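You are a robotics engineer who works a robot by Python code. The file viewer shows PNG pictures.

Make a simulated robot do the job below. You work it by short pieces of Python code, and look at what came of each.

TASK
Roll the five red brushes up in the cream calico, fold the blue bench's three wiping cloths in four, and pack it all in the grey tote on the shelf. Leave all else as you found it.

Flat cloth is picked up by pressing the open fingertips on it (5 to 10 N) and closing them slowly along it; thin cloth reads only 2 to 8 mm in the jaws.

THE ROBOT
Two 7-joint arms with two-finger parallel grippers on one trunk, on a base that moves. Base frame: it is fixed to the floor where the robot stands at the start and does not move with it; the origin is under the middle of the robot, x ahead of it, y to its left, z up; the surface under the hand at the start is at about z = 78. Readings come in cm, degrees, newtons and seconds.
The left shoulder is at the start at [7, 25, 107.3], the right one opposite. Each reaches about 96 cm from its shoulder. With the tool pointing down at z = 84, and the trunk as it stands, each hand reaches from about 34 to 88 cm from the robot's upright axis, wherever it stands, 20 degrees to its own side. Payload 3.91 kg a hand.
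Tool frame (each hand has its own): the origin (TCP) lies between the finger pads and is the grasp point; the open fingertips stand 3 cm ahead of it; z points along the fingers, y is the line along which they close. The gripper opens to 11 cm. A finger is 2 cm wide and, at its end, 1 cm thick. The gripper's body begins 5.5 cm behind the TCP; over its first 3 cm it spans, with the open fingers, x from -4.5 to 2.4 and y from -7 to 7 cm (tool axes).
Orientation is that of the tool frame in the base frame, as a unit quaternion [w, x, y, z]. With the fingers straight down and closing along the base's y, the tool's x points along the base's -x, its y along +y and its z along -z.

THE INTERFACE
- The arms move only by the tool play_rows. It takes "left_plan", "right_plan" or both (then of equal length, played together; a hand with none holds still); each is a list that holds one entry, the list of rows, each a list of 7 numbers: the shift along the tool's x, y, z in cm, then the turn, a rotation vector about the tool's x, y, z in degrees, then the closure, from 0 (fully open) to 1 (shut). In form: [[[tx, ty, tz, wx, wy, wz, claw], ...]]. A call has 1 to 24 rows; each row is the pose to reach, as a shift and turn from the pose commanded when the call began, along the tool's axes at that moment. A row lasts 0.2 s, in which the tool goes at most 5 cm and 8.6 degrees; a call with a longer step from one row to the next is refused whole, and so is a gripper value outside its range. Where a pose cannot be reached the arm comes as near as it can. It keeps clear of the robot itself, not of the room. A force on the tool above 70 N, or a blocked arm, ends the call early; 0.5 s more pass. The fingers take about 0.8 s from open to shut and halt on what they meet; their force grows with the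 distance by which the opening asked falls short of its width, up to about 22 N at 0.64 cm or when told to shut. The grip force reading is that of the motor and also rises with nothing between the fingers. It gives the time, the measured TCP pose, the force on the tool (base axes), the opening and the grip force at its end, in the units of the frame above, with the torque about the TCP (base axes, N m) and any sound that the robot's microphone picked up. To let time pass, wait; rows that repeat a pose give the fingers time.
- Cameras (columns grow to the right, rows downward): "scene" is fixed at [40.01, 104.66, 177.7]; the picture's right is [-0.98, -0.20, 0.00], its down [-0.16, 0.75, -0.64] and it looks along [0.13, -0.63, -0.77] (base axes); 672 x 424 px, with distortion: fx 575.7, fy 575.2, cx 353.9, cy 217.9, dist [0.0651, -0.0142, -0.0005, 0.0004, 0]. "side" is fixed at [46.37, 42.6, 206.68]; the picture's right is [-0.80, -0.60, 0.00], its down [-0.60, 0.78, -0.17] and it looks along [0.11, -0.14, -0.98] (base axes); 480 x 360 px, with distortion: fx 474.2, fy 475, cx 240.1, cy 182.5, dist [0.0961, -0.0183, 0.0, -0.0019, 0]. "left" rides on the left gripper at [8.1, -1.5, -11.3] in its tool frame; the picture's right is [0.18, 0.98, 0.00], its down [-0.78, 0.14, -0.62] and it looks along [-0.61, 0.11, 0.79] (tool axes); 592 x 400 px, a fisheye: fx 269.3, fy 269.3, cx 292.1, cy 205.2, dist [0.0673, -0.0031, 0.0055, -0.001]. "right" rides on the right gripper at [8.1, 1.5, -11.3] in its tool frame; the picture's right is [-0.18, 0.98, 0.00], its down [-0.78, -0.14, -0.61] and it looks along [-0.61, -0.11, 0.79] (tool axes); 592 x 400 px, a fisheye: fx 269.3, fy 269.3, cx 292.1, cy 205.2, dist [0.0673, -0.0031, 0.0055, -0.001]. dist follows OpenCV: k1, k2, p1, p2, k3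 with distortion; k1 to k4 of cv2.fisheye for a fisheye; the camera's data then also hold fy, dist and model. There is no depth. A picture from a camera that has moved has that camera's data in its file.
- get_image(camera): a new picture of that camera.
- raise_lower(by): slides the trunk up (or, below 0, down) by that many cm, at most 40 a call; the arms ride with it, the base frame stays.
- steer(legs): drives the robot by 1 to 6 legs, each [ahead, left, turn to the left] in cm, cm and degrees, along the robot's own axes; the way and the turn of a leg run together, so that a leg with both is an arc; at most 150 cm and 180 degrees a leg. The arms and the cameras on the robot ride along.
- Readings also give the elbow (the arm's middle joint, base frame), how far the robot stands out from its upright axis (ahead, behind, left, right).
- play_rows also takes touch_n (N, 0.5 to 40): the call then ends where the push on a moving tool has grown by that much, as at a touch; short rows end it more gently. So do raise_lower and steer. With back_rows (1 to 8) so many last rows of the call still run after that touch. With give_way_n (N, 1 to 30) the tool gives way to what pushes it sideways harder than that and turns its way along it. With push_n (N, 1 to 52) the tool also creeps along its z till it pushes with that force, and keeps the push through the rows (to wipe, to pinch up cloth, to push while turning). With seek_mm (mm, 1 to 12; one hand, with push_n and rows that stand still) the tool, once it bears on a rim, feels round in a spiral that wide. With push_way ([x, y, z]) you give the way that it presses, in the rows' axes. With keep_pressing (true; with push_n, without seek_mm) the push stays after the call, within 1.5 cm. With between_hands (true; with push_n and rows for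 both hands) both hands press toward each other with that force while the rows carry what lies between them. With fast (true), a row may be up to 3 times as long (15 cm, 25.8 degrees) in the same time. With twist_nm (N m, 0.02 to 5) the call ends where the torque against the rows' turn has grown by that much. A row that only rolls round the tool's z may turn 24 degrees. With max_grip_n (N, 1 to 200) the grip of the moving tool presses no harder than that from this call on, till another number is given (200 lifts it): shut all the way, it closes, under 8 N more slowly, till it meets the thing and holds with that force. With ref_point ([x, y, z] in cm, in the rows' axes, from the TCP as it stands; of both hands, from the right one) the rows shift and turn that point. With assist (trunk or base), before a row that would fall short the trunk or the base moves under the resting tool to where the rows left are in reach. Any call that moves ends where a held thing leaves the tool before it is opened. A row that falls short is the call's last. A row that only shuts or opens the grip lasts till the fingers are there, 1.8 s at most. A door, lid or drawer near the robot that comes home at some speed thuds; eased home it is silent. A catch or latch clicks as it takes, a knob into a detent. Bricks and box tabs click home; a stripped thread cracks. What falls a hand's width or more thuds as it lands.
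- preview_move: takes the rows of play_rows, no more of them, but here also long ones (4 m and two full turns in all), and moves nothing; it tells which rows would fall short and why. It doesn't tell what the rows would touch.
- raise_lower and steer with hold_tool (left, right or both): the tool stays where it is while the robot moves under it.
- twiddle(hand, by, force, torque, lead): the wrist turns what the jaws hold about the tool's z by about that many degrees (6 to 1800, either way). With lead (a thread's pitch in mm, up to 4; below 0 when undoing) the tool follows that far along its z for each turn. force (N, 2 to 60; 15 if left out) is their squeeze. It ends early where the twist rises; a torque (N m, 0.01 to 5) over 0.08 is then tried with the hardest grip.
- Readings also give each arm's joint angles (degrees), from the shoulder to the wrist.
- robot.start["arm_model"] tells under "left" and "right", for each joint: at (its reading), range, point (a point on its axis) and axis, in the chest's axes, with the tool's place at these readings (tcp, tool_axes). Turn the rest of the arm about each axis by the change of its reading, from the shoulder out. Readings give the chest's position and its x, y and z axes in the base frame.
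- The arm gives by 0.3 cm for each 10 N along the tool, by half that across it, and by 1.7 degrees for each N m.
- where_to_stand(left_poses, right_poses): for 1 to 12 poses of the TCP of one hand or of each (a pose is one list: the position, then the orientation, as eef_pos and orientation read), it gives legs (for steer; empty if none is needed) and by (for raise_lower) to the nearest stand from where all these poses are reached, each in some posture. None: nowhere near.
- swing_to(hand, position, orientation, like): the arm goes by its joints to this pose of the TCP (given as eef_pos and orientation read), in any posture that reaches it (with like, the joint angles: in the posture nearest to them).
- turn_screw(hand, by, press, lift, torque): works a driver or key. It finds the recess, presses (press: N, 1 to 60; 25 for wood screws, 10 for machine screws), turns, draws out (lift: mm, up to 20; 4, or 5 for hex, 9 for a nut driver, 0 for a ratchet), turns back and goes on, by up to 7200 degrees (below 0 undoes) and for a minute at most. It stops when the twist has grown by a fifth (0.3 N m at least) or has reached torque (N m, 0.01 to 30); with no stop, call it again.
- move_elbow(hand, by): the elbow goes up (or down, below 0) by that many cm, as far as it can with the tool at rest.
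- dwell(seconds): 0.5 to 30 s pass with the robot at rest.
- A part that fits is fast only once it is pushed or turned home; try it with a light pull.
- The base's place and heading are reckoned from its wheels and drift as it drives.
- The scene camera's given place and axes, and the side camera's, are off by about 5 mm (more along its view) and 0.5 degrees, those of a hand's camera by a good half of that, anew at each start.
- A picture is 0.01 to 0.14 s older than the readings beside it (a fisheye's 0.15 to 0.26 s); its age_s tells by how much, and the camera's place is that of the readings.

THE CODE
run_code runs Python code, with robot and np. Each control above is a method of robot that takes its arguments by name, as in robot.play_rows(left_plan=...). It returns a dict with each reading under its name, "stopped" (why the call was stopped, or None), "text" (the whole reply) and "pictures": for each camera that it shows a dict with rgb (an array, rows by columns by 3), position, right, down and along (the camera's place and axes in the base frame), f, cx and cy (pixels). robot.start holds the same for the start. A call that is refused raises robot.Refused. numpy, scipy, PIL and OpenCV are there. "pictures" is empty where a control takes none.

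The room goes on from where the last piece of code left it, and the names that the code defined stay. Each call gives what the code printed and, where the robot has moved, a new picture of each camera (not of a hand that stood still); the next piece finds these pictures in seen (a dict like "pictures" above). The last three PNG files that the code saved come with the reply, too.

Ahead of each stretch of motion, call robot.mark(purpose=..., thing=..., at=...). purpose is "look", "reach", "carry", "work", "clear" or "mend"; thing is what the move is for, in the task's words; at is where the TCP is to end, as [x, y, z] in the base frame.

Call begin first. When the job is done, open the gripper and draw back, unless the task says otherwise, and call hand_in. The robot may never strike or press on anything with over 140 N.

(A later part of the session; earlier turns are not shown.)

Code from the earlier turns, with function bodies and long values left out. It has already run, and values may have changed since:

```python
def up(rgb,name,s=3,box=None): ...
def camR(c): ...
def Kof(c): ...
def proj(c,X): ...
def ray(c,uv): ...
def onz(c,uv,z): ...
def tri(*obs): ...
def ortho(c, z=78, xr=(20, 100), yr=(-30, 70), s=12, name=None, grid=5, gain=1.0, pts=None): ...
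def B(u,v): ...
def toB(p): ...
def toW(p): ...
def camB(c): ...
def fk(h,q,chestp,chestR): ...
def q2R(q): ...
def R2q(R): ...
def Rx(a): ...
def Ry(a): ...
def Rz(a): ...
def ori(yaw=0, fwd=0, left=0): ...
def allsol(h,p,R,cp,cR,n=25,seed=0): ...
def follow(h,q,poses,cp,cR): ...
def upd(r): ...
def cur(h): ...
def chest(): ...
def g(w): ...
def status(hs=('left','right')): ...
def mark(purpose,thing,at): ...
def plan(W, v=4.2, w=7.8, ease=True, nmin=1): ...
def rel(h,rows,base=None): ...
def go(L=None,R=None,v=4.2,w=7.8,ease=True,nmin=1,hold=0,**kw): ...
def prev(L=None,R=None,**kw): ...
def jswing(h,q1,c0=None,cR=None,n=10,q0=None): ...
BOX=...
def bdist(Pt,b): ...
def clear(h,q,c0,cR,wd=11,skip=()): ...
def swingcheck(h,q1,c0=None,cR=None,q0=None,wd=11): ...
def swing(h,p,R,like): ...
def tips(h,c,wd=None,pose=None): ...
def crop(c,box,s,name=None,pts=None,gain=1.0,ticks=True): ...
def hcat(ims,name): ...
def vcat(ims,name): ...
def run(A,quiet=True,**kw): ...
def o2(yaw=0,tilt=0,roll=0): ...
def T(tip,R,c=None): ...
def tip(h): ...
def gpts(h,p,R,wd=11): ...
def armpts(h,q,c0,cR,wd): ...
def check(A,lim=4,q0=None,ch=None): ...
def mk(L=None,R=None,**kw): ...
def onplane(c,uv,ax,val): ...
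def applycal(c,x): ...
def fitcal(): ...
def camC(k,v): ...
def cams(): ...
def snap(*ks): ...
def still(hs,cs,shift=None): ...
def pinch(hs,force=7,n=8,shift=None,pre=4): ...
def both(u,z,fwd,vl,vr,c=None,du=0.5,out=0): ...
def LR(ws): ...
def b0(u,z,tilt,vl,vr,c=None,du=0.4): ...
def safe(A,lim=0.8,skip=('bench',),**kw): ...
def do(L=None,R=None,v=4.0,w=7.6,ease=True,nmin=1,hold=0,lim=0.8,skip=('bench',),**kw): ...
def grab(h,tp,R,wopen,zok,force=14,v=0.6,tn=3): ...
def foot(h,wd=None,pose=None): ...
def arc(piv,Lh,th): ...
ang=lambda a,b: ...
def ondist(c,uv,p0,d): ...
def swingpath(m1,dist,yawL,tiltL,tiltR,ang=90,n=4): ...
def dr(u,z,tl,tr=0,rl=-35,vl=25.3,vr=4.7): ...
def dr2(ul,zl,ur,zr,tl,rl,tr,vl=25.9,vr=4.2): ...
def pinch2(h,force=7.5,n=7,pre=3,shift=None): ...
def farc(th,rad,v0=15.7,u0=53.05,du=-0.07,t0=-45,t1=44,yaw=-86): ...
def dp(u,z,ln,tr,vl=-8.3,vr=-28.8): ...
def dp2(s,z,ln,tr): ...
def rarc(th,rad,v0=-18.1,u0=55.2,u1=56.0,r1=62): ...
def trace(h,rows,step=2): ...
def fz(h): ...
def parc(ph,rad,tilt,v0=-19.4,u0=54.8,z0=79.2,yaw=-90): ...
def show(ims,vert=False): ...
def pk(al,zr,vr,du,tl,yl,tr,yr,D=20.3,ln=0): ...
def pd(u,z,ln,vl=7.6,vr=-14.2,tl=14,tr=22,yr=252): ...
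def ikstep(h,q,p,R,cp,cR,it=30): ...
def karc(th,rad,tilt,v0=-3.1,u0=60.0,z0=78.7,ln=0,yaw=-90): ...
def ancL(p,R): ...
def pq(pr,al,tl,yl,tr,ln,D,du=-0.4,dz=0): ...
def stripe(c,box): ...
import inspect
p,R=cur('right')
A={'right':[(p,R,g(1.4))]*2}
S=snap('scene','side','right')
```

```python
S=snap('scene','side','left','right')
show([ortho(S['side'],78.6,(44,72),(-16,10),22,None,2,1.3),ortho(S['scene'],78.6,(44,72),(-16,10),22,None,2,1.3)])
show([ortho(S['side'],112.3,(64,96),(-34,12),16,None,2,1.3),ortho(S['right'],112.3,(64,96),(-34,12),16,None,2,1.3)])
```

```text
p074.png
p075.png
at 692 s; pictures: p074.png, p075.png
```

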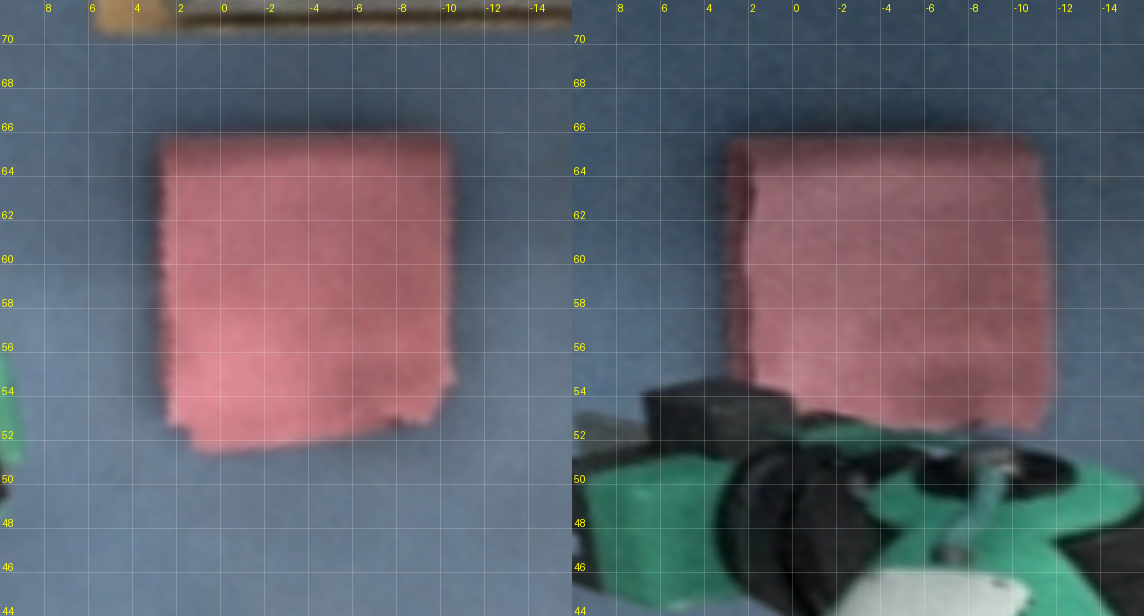

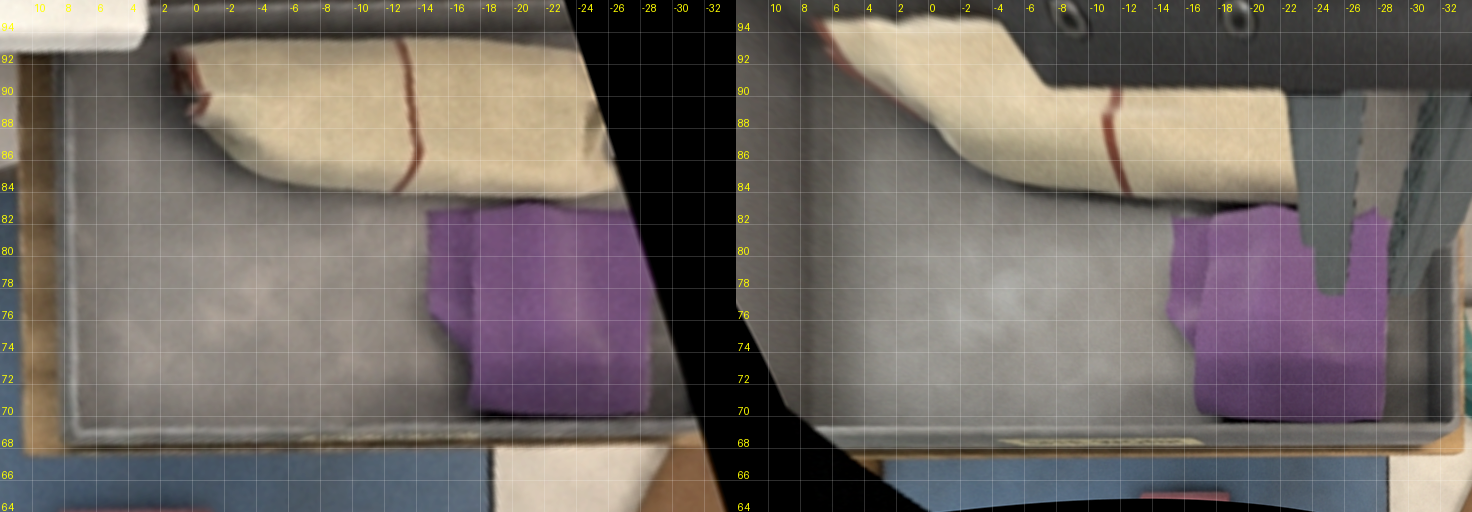

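```python
mark('reach','folded pink wiping cloth',(64.4,-3.7,84.3))
W=[T((59,-20,121),Ry(-12)@o2(35,0),g(2.5)),T((54,-10,106),Ry(-12)@o2(70,4),g(3.8)),T((58,-4.5,88),Ry(-16)@o2(90,8),g(3.8)),T((64.4,-3.7,81.3),Ry(-4)@o2(90,6),g(3.8))]
A=mk(R=W,v=4.0,w=7.6)
ok=safe(A,0.8)
if ok:
    run(A); status(['right'])
    S=snap('scene','side','left','right')
    show([ortho(S['right'],79,(50,72),(-14,8),26,None,2,1.3),crop(S['right'],(0,0,592,400),1.5)])
```

```text
OK rows 18 arm-arm 12.2 {('right', 'shelf'): (1.8, 17, 30)} [] [] {'right': [66, 11, -102, 72, 70, -60, -23]}
right p [64.35 -4.04 84.26] z [ 0.07  0.11 -0.99] x [ 0.01 -0.99 -0.11] w 3.82 gf 0.0 F [-0.4 -0.4  0.2] q [  66   12 -102   73   70  -60  -23] elb [ 48. -37. 118.]
t 697.1 stopped None chest [  5.2  -5.1 134.4]
p076.png
at 697 s; pictures: scene, right, side, p076.png
```

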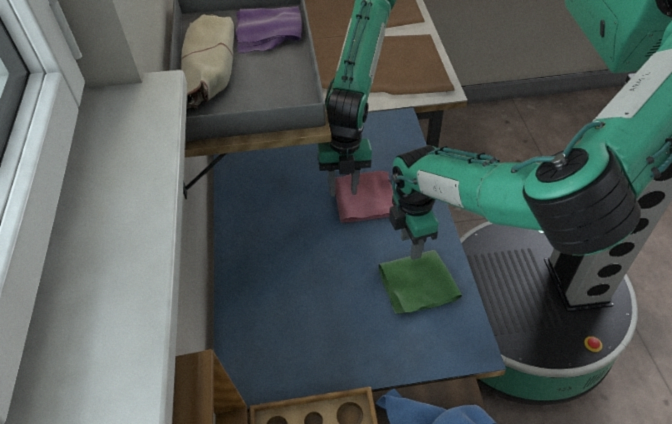

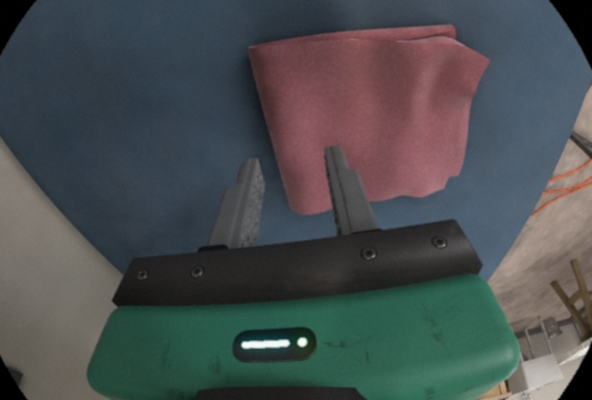

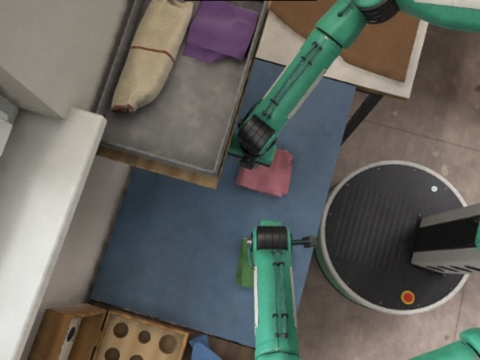

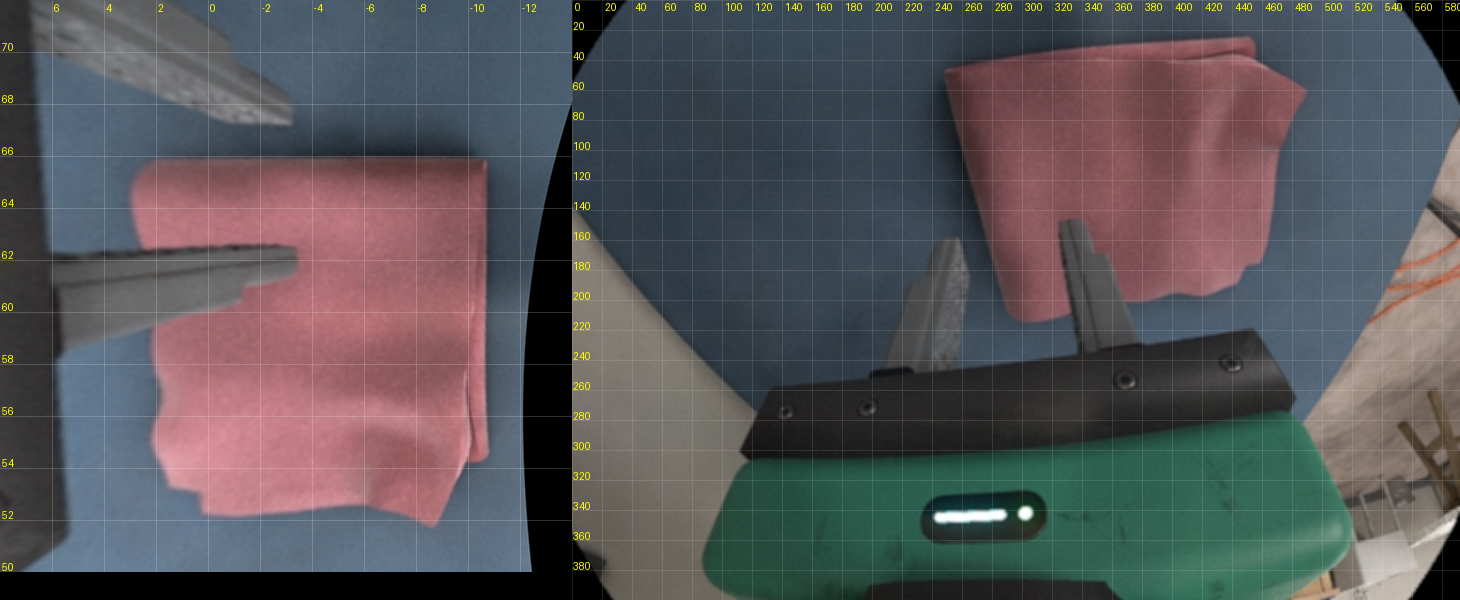

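```python
for a in (0,-1,-2):
    A=mk(R=[T((64.8,-4.0,79.9),Ry(a)@o2(90,3),g(3.8))],v=1.5)
    if safe(A,1.0): break
print(a)
A2=mk(R=[T((64.8,-4.0,79.9),Ry(a)@o2(90,3),g(3.8)),T((64.1,-4.0,78.4),Ry(a)@o2(90,3),1.0)],v=1.5); 
assert safe(A2,1.0)
mark('reach','folded pink wiping cloth',(64.1,-4.0,81.5))
run(A); status(['right'])
f0=fz('right')
r=pinch2('right',6+f0,4,pre=2,shift=(-0.7,0,0)); status(['right'])
S=snap('scene','right')
show([crop(S['right'],(150,0,520,260),2.5),crop(S['scene'],(290,130,430,250),5)])
```

```text
OK rows 2 arm-arm 13.5 {('right', 'shelf'): (1.9, 0, 30)} [] [] {'right': [65, 8, -102, 65, 74, -64, -28]}
0
OK rows 4 arm-arm 13.0 {('right', 'shelf'): (1.8, 0, 30)} [] [] {'right': [64, 8, -103, 64, 73, -63, -27]}
right p [64.84 -4.13 83.  ] z [ 0.    0.05 -1.  ] x [-0.01 -1.   -0.05] w 3.82 gf 0.1 F [-0.1 -0.5  0.3] q [  65    9 -102   66   74  -64  -27] elb [ 48. -34. 117.]
t 698.0 stopped None chest [  5.3  -5.1 134.4]
right p [64.05 -4.09 81.57] z [ 0.    0.05 -1.  ] x [-0.01 -1.   -0.05] w 0.0 gf 0.0 F [-0.1 -0.4  0.6] q [  64    9 -102   66   72  -63  -26] elb [ 47. -34. 117.]
t 699.9 stopped None chest [  5.2  -5.1 134.4]
p077.png
at 700 s; pictures: scene, right, side, p077.png
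```

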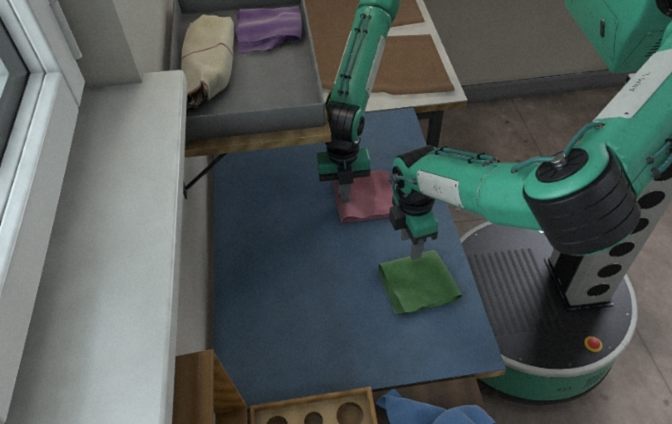

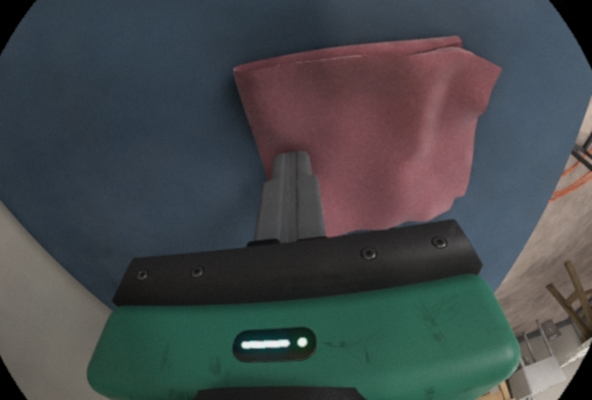

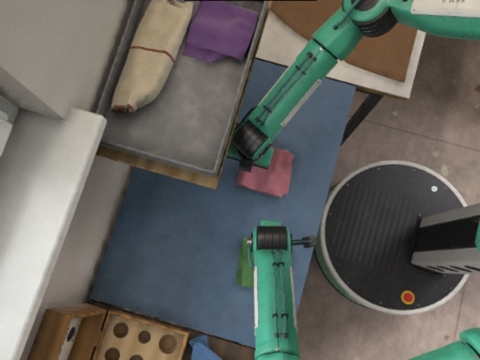

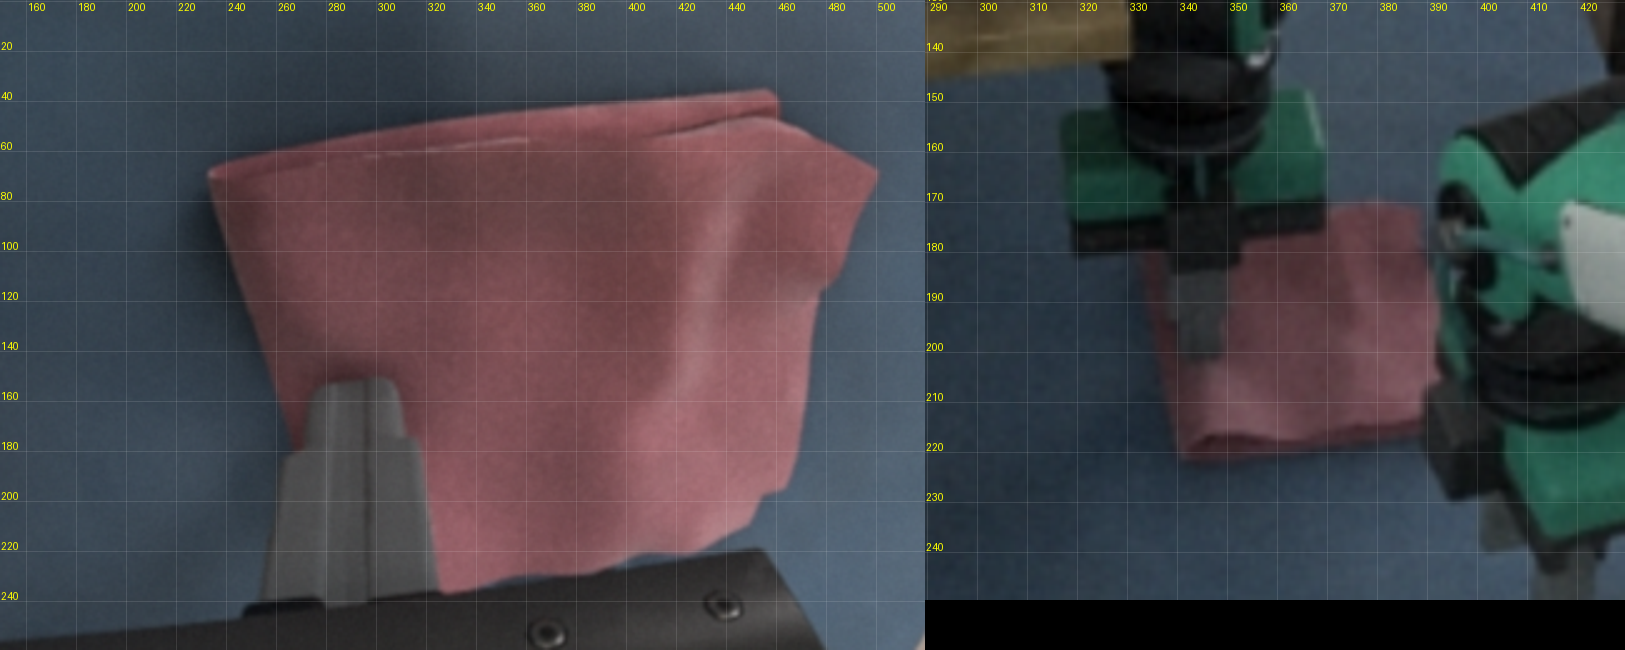

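```python
mark('mend','folded pink wiping cloth',(64.2,-4.0,81.2))
R_=o2(90,3)
A={'right':[T((64.3,-4.0,79.7),R_,1.0),T((64.7,-4.0,80.3),R_,g(1.8)),T((64.9,-4.0,80.2),R_,g(3.8)),T((64.9,-4.0,79.4),R_,g(3.8)),T((64.9,-4.0,78.6),R_,g(3.8))]}
assert safe(A,1.0)
f0=fz('right')
run(A); status(['right'])
S=snap('scene','right')
show([crop(S['right'],(150,0,520,260),2.5),crop(S['scene'],(290,130,430,250),5)])
```

```text
OK rows 5 arm-arm 13.3 {('right', 'shelf'): (1.8, 1, 30)} [] [] {'right': [64, 7, -102, 63, 74, -63, -29]}
right p [64.94 -4.17 81.69] z [ 0.    0.05 -1.  ] x [ 0.   -1.   -0.05] w 3.78 gf 0.0 F [ 0.3 -0.2  0.6] q [  64    8 -101   64   73  -63  -28] elb [ 47. -34. 117.]
t 701.4 stopped None chest [  5.2  -5.1 134.4]
p078.png
at 701 s; pictures: scene, right, side, p078.png
```

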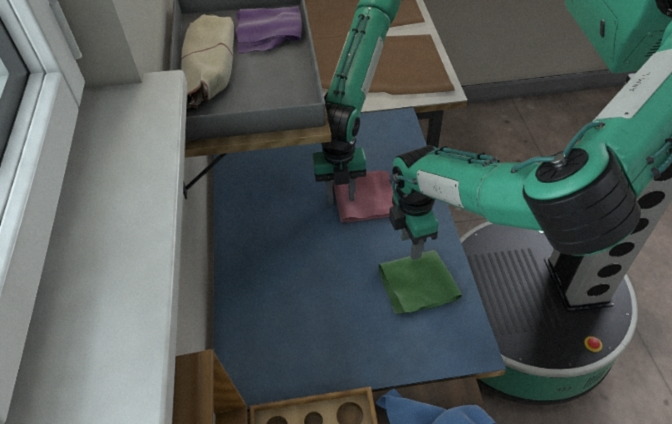

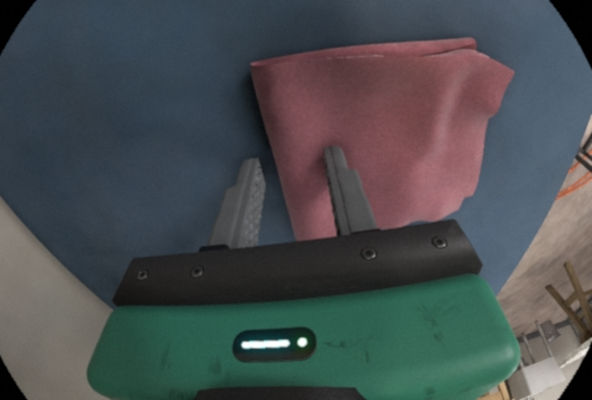

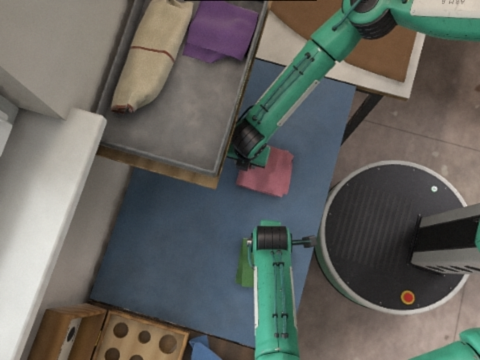

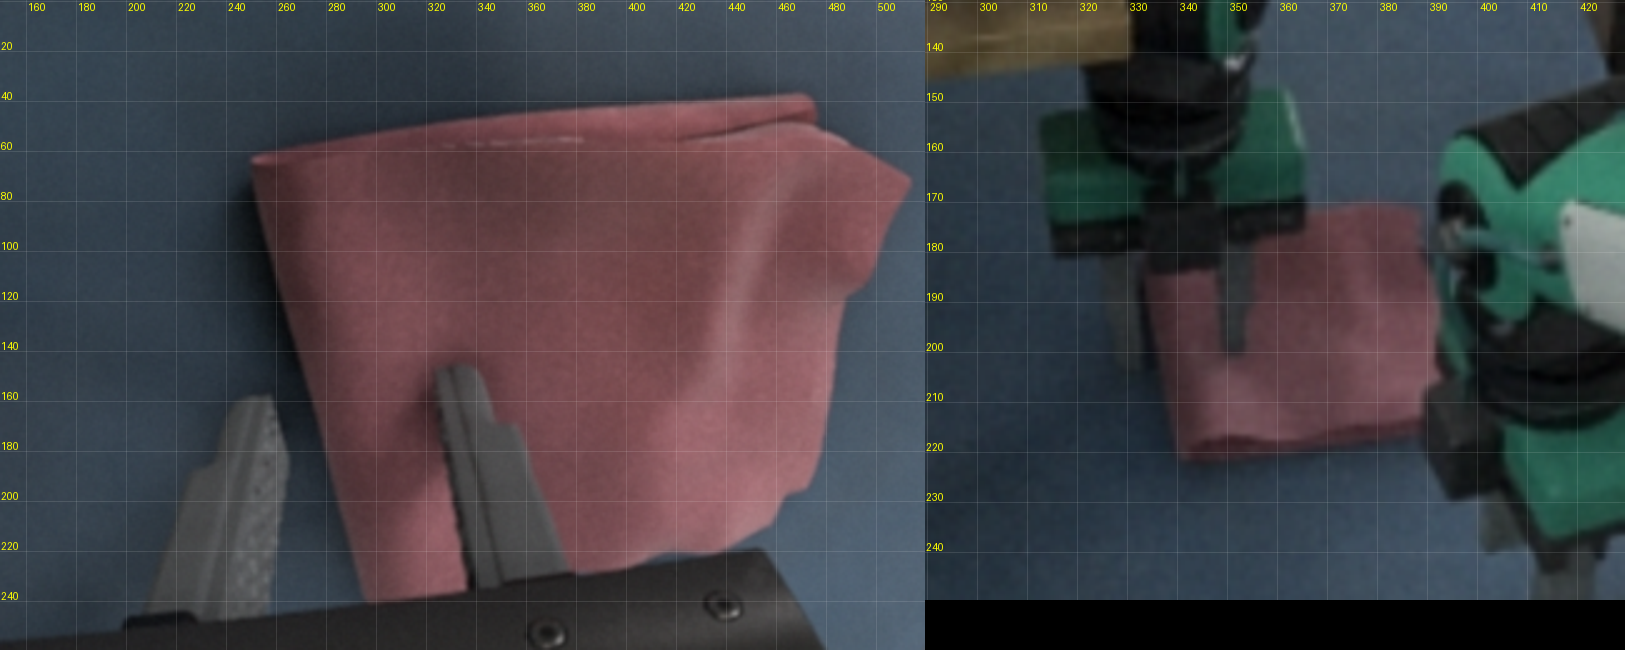

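```python
mark('reach','folded pink wiping cloth',(64.2,-4.1,81.0))
f0=fz('right')
r=pinch2('right',6+f0,4,pre=4,shift=(-0.7,0,0)); status(['right'])
S=snap('scene','right')
show([crop(S['right'],(150,0,520,260),2.5),crop(S['scene'],(290,130,430,250),5)])
```

```text
right p [64.43 -4.16 81.45] z [ 0.    0.05 -1.  ] x [ 0.01 -1.   -0.05] w 0.27 gf 4.9 F [ 1.6 -0.3  7. ] q [  64    8 -102   65   72  -63  -28] elb [ 47. -34. 116.]
t 703.5 stopped None chest [  5.2  -5.1 134.4]
p079.png
at 704 s; pictures: scene, right, side, p079.png
```

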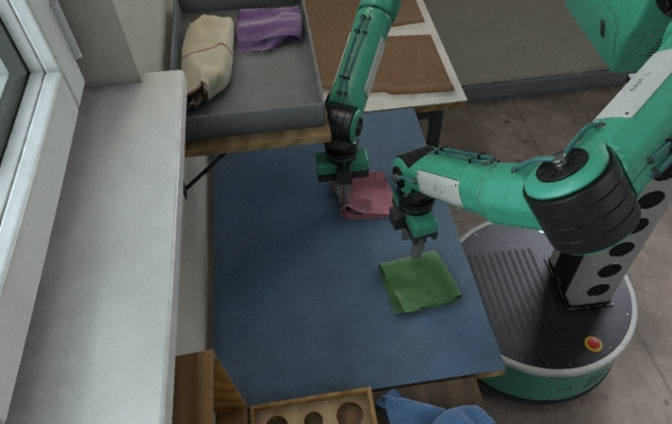

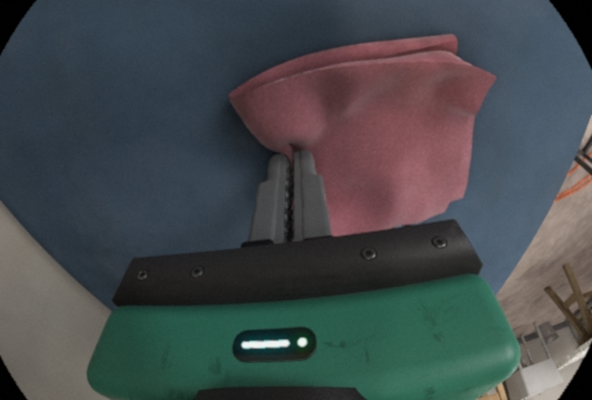

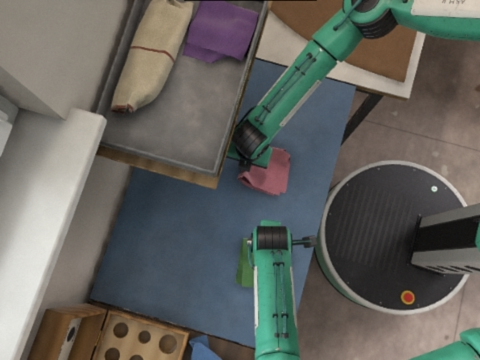

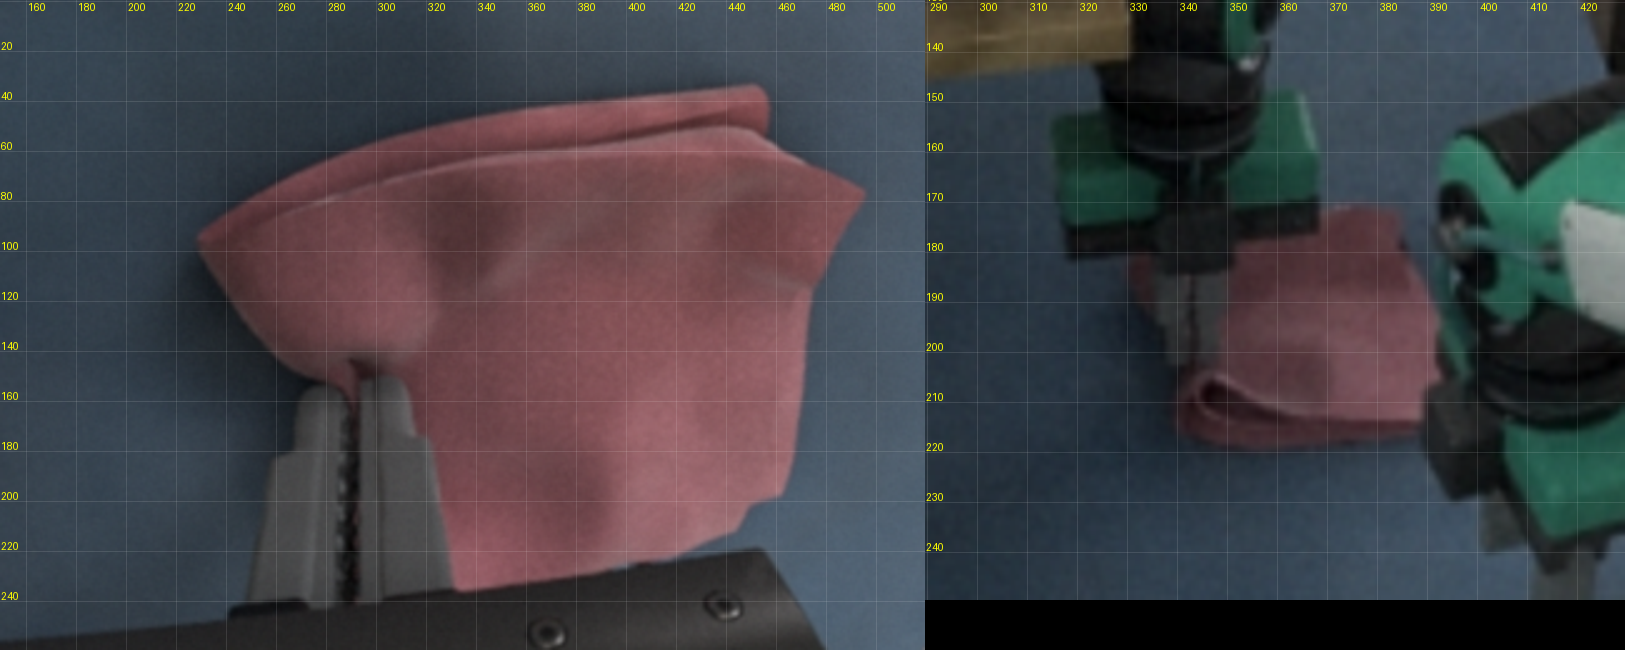

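```python
mark('carry','folded pink wiping cloth into the grey tote',(54.5,-5,103))
W=[T((63.6,-4.1,80.5),Ry(-3)@o2(90,3),1.0),T((59.5,-4.1,87),Ry(-14)@o2(90,3),1.0),T((55.5,-4.3,93),Ry(-12)@o2(88,2),1.0),T((54.8,-5,100),Ry(-8)@o2(75,0),1.0)]
r=do(R=W,v=2.6,lim=1.0); status(['right'])
S=snap('scene','side','right')
show([crop(S['right'],(100,0,520,260),2.2),crop(S['scene'],(300,90,460,250),4)])
```

```text
OK rows 11 arm-arm 10.5 {('right', 'shelf'): (2.6, 1, 30)} [] [] {'right': [78, 19, -96, 107, 68, -84, 15]}
right p [ 54.24  -5.06 102.79] z [ 0.13 -0.   -0.99] x [-0.26 -0.97 -0.03] w 0.25 gf 4.7 F [-0.1 -0.4  0.2] q [ 78  19 -96 108  68 -84  15] elb [ 49. -42. 126.]
t 706.2 stopped None chest [  5.2  -5.1 134.5]
p080.png
at 708 s; pictures: scene, right, side, p080.png
```

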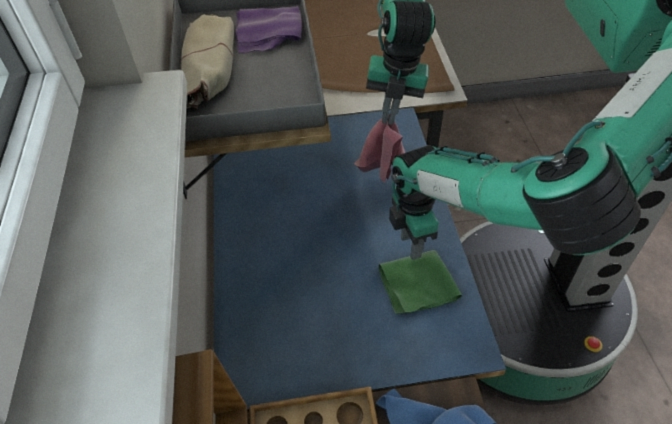

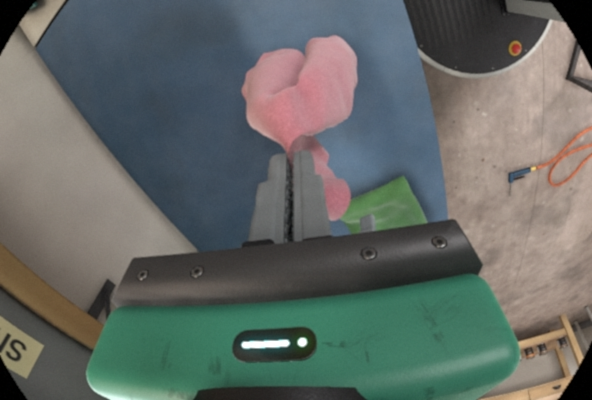

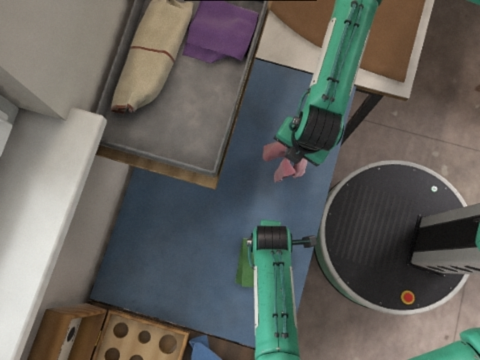

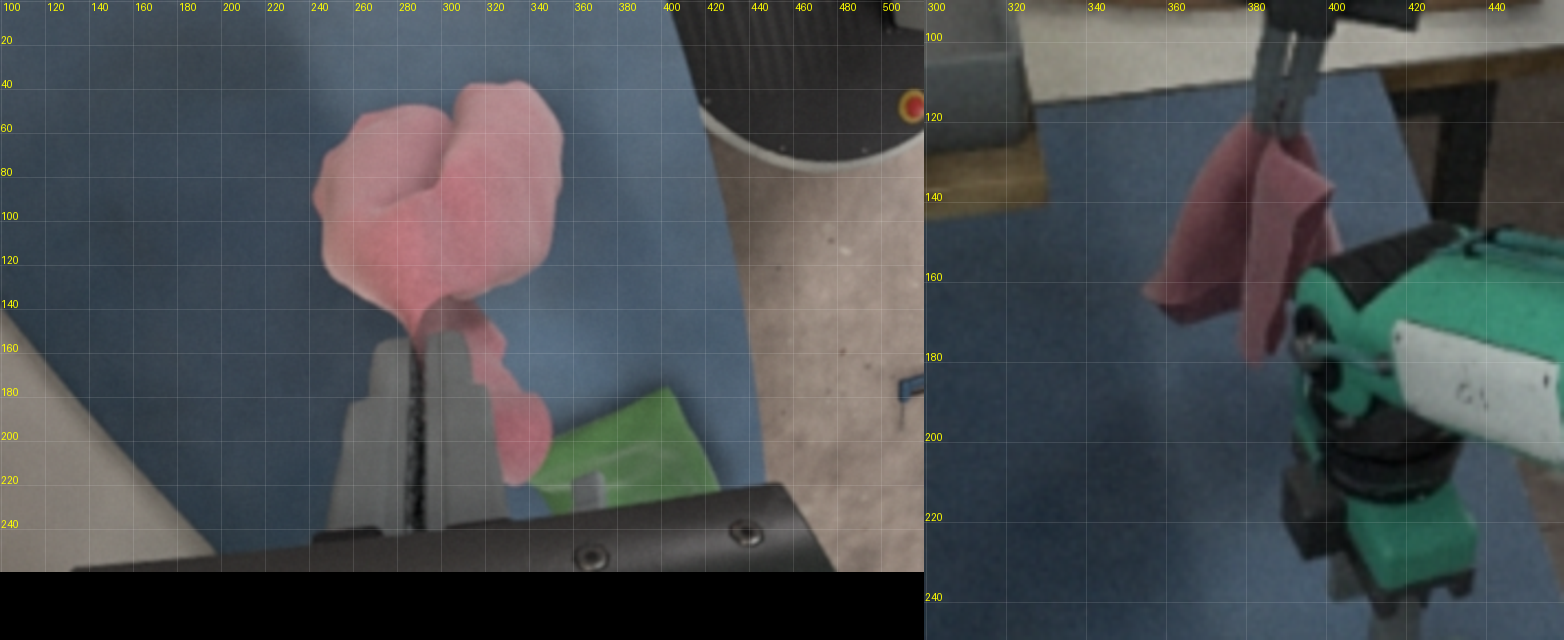

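```python
S=snap('scene','side','left','right')
show([crop(S['scene'],(345,105,415,195),9,None,None,1.5),crop(S['side'],(250,125,320,195),11,None,None,1.5)])
show([crop(S['right'],(220,20,380,240),4.5,None,None,1.0),crop(S['left'],(0,0,592,400),1.7)])
```

```text
p081.png
p082.png
at 708 s; pictures: p081.png, p082.png
```

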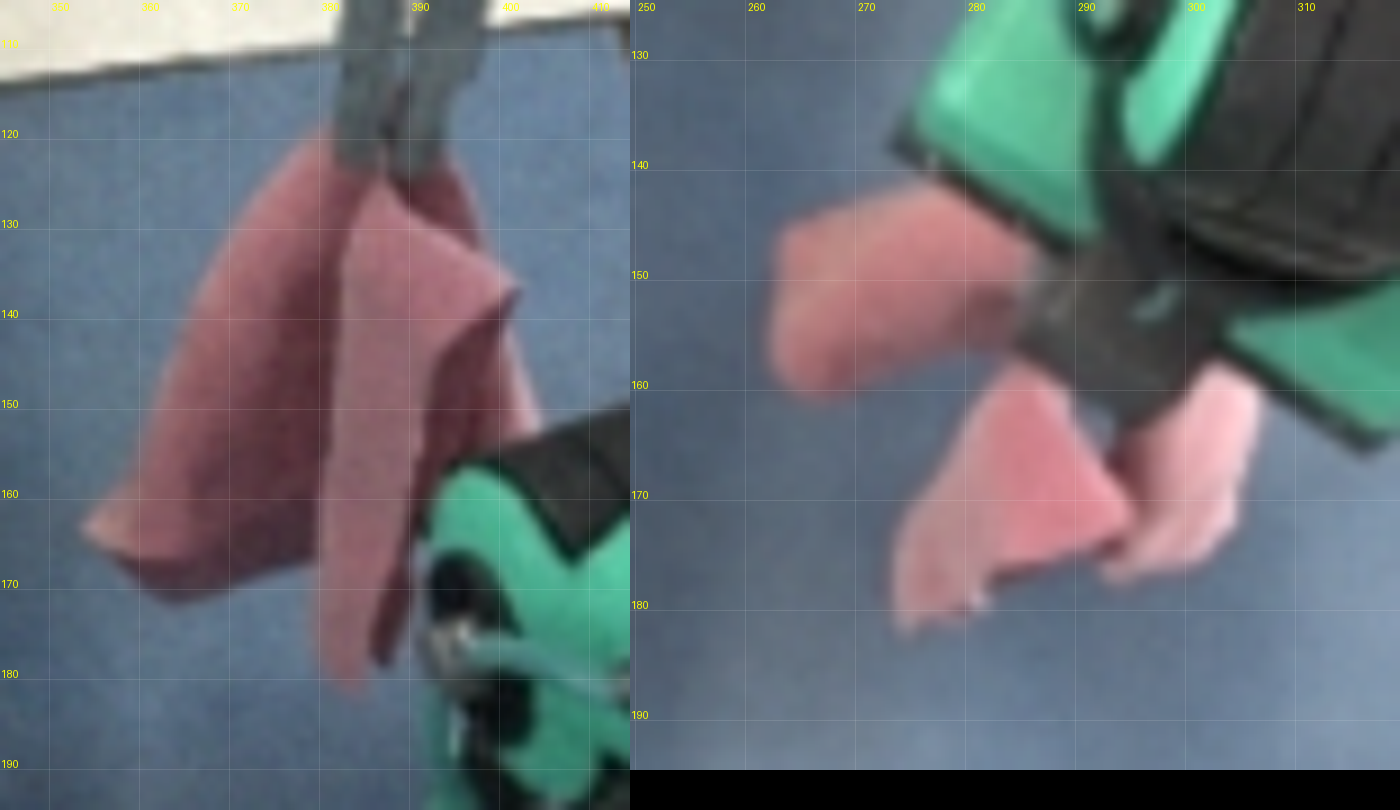

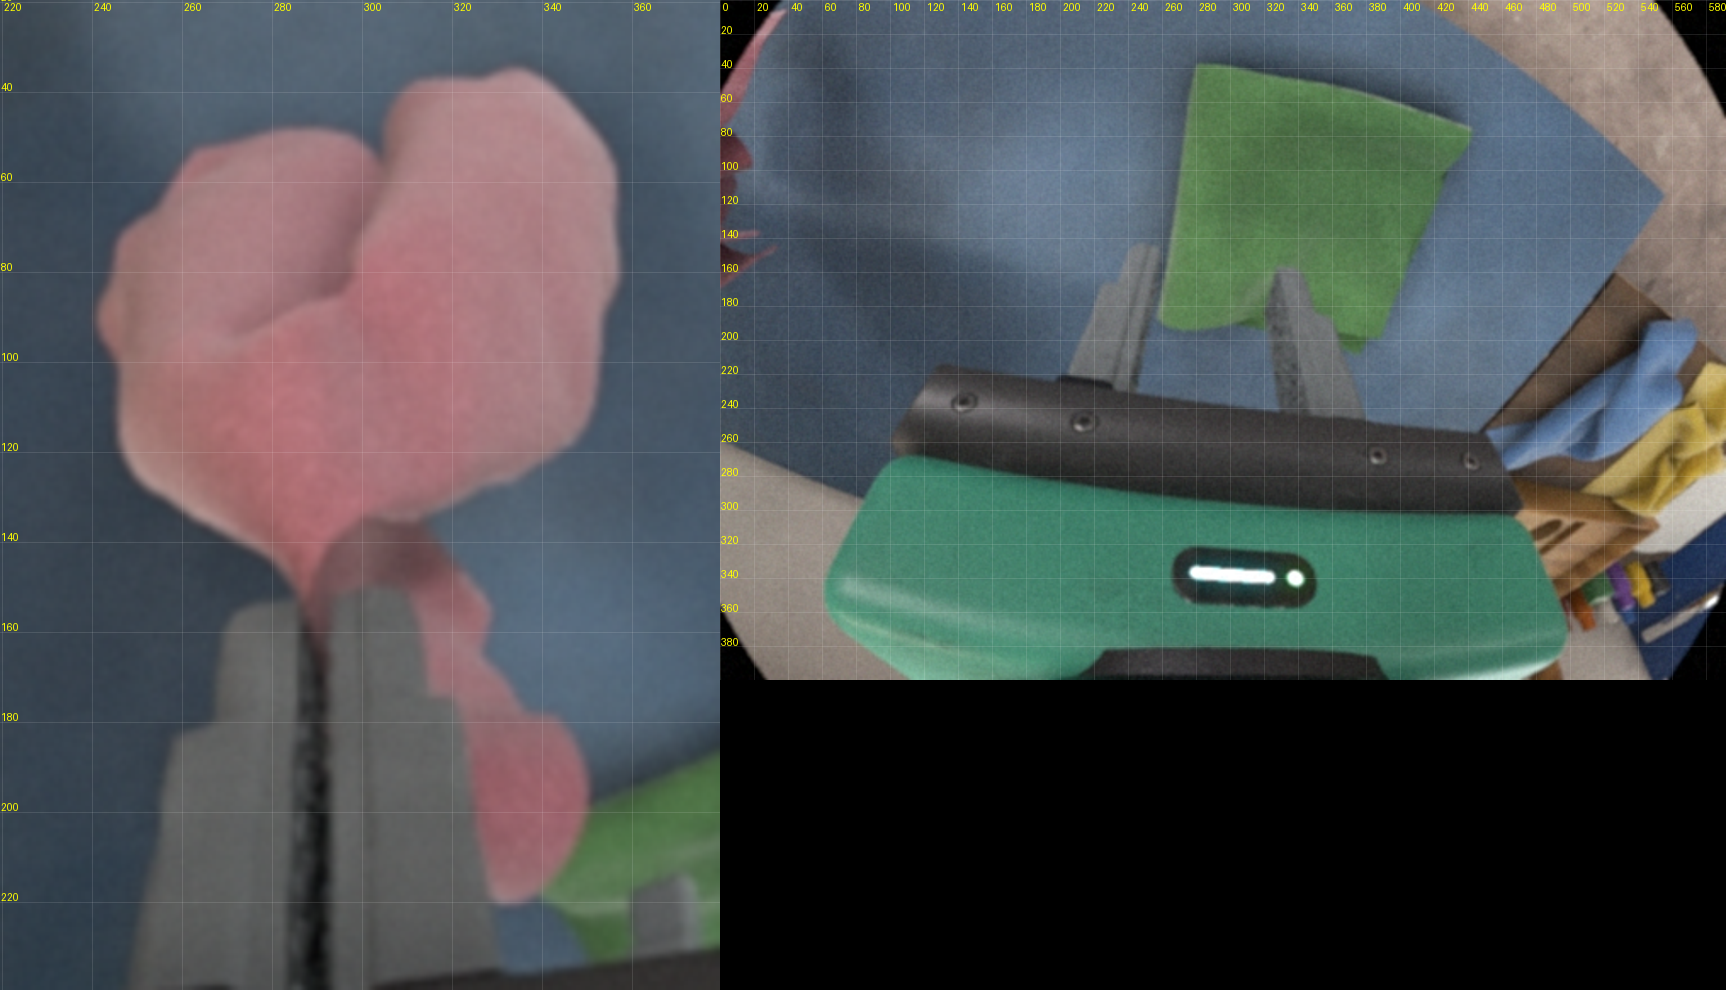

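```python
for a,b in [((383,181),(274,182)),((400,137),(295,172)),((354,163),(263,150)),((364,171),(266,161))]:
    try: print(tri([(S['scene'],a),(S['side'],b)]))
    except Exception as e: print(e); break
def Wp(ly,lx,vmax=18):
    return [T((56,-3,117),Ry(-12)@o2(48,0),1.0),
       T((62,4,131),Ry(-ly)@Rx(lx*0.4)@o2(22,0),1.0),
       T((71,14.5,131),Ry(-ly)@Rx(lx*0.9)@o2(4,0),1.0),
       T((75.7,vmax,125.5),Ry(-ly)@Rx(lx)@o2(0,0),1.0),
       T((76,vmax-2.5,120),Ry(-ly)@Rx(lx)@o2(0,0),1.0),
       T((76,8,118.8),Ry(-ly*0.7)@Rx(lx)@o2(0,0),1.0),
       T((76,-2,118.3),Ry(-ly*0.2)@Rx(lx*0.9)@o2(0,0),1.0)]
for ly,lx in [(10,45),(15,40),(20,40),(20,50),(25,40),(30,35)]:
    print(ly,lx,end=' '); safe(mk(R=Wp(ly,lx),v=3.5),1.0)
```

```text
setting an array element with a sequence. The requested array has an inhomogeneous shape after 1 dimensions. The detected shape was (2,) + inhomogeneous part.
10 45 OK rows 24 arm-arm 12.3 {('right', 'toteL'): (1.7, 19, 20)} [] [] {'right': [75, 17, -61, 71, 94, -76, 46]}
15 40 OK rows 24 arm-arm 12.3 {('right', 'toteL'): (1.7, 19, 20)} [] [] {'right': [76, 16, -63, 71, 91, -78, 48]}
20 40 OK rows 24 arm-arm 12.3 {('right', 'toteL'): (1.6, 19, 20)} [] [] {'right': [76, 17, -63, 72, 90, -77, 48]}
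20 50 OK rows 24 arm-arm 12.3 {('right', 'toteL'): (1.6, 19, 20)} [] [] {'right': [72, 18, -58, 73, 94, -73, 44]}
25 40 OK rows 24 arm-arm 12.3 {('right', 'toteL'): (1.6, 19, 20)} [] [] {'right': [76, 17, -63, 72, 89, -77, 48]}
30 35 OK rows 24 arm-arm 12.3 {('right', 'toteL'): (1.6, 19, 20)} [] [] {'right': [78, 16, -65, 72, 87, -78, 50]}
at 708 s; pictures: none, as the robot has not moved
```

```python
for a,b in [((383,181),(274,182)),((400,137),(295,172)),((354,163),(263,150)),((364,171),(266,161))]:
    print(tri((S['scene'],a),(S['side'],b)))
print(tip('right'))
for ly,lx in [(0,45),(0,40),(5,40),(8,35),(10,40),(12,30)]:
    print(ly,lx,end=' '); A=mk(R=Wp(ly,lx),v=3.5); safe(A,1.0)
```

```text
(array([55.97,  0.93, 88.3 ]), [0.04, 0.04])
(array([52.39, -0.75, 98.8 ]), [0.16, 0.16])
(array([61.11, -6.52, 87.18]), [0.11, 0.11])
(array([59.39, -3.98, 86.95]), [0.03, 0.03])
[54.64 -5.07 99.82]
0 45 OK rows 24 arm-arm 12.3 {('right', 'toteL'): (1.8, 19, 18)} [] [] {'right': [76, 17, -63, 69, 96, -76, 46]}
0 40 OK rows 24 arm-arm 12.3 {('right', 'toteL'): (1.9, 19, 18)} [] [] {'right': [78, 16, -65, 68, 95, -78, 48]}
5 40 OK rows 24 arm-arm 12.3 {('right', 'toteL'): (1.8, 19, 20)} [] [] {'right': [77, 16, -64, 69, 93, -78, 48]}
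8 35 OK rows 24 arm-arm 12.3 {('right', 'toteL'): (1.8, 19, 20)} [] [] {'right': [79, 15, -66, 69, 91, -80, 49]}
10 40 OK rows 24 arm-arm 12.3 {('right', 'toteL'): (1.8, 19, 20)} [] [] {'right': [77, 16, -63, 70, 92, -78, 48]}
12 30 OK rows 24 arm-arm 12.3 {('right', 'toteL'): (1.9, 19, 20)} [] [] {'right': [81, 14, -68, 68, 89, -82, 51]}
at 708 s; pictures: none, as the robot has not moved
```

```python
mark('carry','folded pink wiping cloth into the grey tote',(76,15.5,127))
W=[T((55.5,-3,116),Ry(-10)@o2(50,0),1.0),
   T((60,3,130.5),Ry(-8)@Rx(14)@o2(24,0),1.0),
   T((70,14,131.5),Ry(-4)@Rx(32)@o2(5,0),1.0),
   T((76,17.5,125),Ry(-2)@Rx(40)@o2(0,0),1.0)]
r=do(R=W,v=3.3,w=6.5,lim=1.0); status(['right'])
S=snap('scene','side','right')
show([crop(S['right'],(100,0,520,260),2.0),crop(S['scene'],(160,20,360,220),3.5),crop(S['side'],(90,100,290,300),3)])
```

```text
OK rows 19 arm-arm 12.2 {} [] [] {'right': [86, -8, -64, 46, 92, -74, 49]}
right p [ 75.82  15.44 127.42] z [ 0.03  0.65 -0.76] x [-1.    0.   -0.04] w 0.23 gf 5.0 F [-0.9 -1.3  1.2] q [ 85  -7 -63  49  91 -74  51] elb [ 51. -24. 132.]
t 712.8 stopped None chest [  5.3  -5.1 134.5]
p083.png
at 715 s; pictures: scene, right, side
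```

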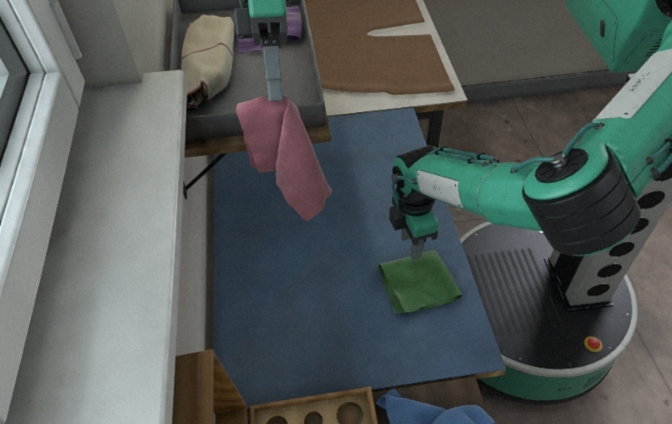

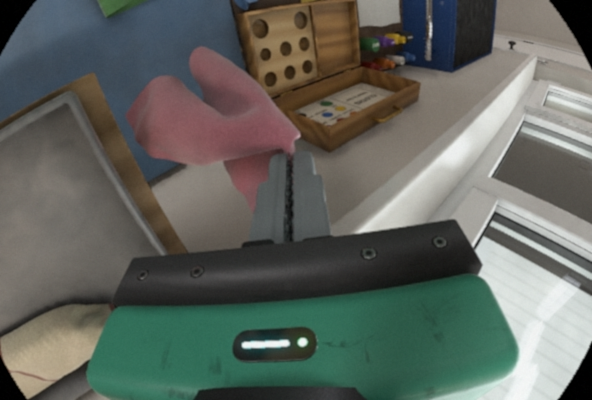

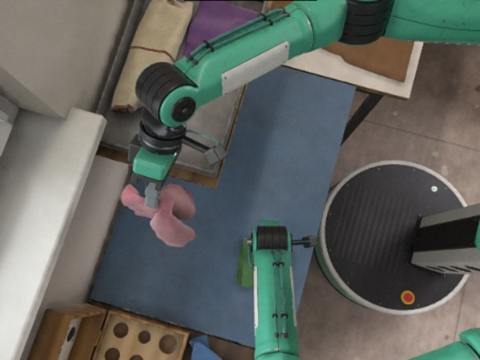

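View /workdir/runs/start0/p083.png

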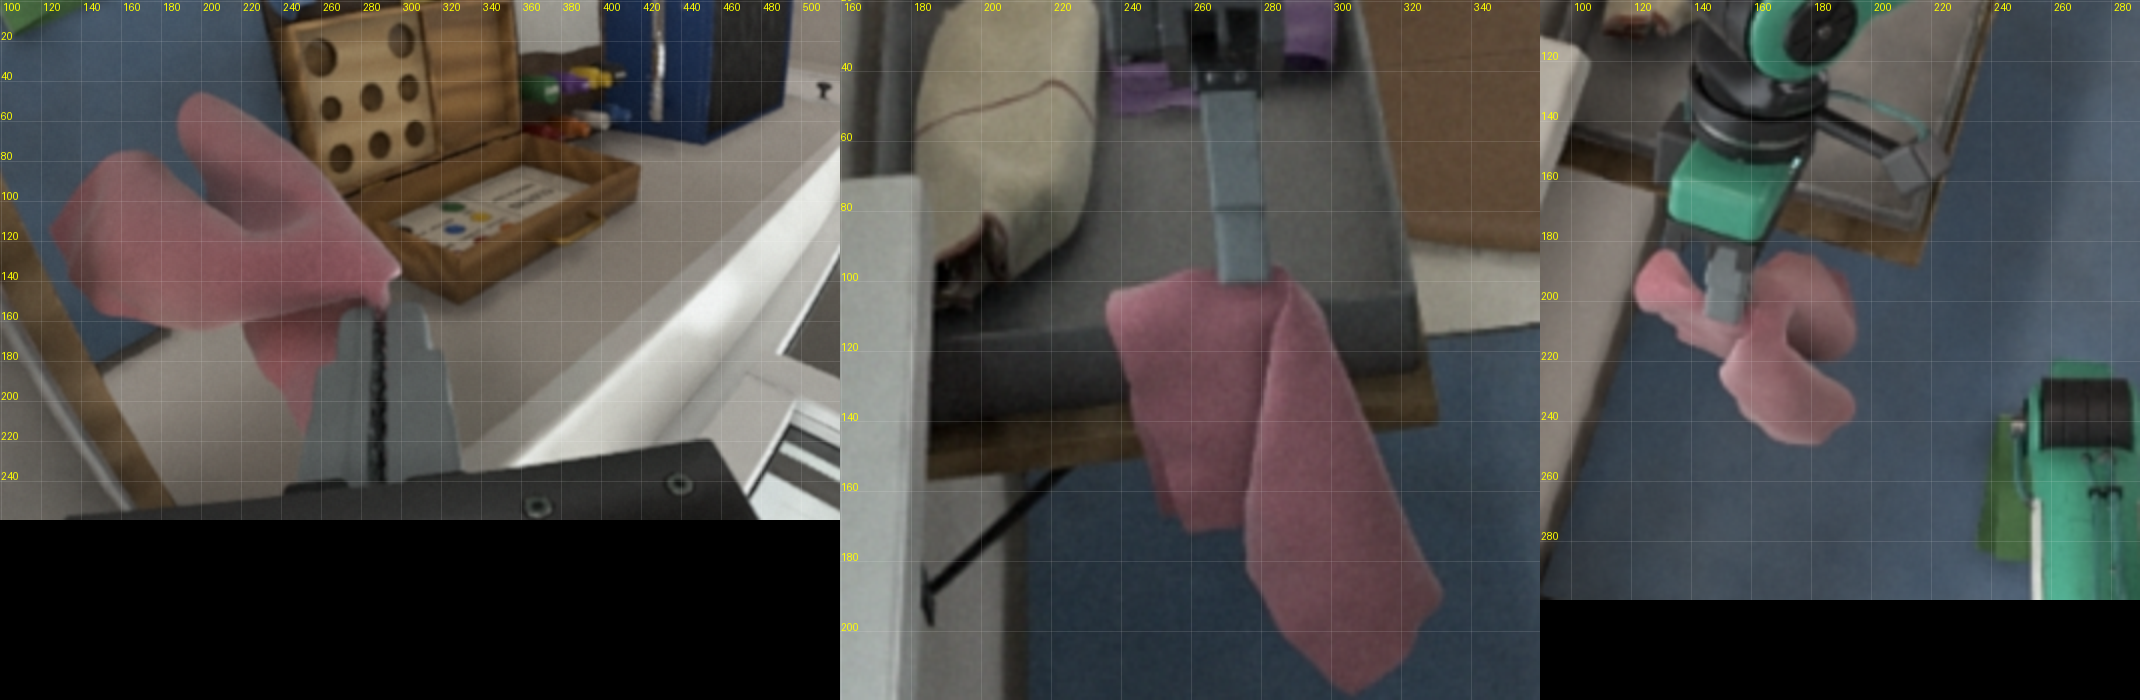

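```python
S=snap('scene','side','right','left')
show([crop(S['scene'],(225,85,345,225),6,None,None,1.5),crop(S['side'],(110,170,210,260),9,None,None,1.3)])
show([crop(S['right'],(110,30,330,230),4.5,None,None,1.2)])
t=tip('right'); print(t)
for a,b in [((306,217),(180,247)),((331,189),(195,235)),((276,180),(160,240)),((237,105),(122,196)),((259,171),(150,216))]:
    X,e=tri((S['scene'],a),(S['side'],b)); print(X,e,np.linalg.norm(X-t).round(1))
```

```text
p084.png
p085.png
[ 75.92  17.38 125.14]
[ 72.31  23.36 105.29] [0.87, 0.87] 21.0
[ 68.76  20.32 108.35] [0.16, 0.16] 18.5
[ 75.75  23.24 114.35] [1.31, 1.31] 12.3
[ 81.11  18.26 125.42] [0.1, 0.1] 5.3
[ 78.87  19.42 112.96] [0.8, 0.8] 12.7
at 715 s; pictures: p084.png, p085.png
```

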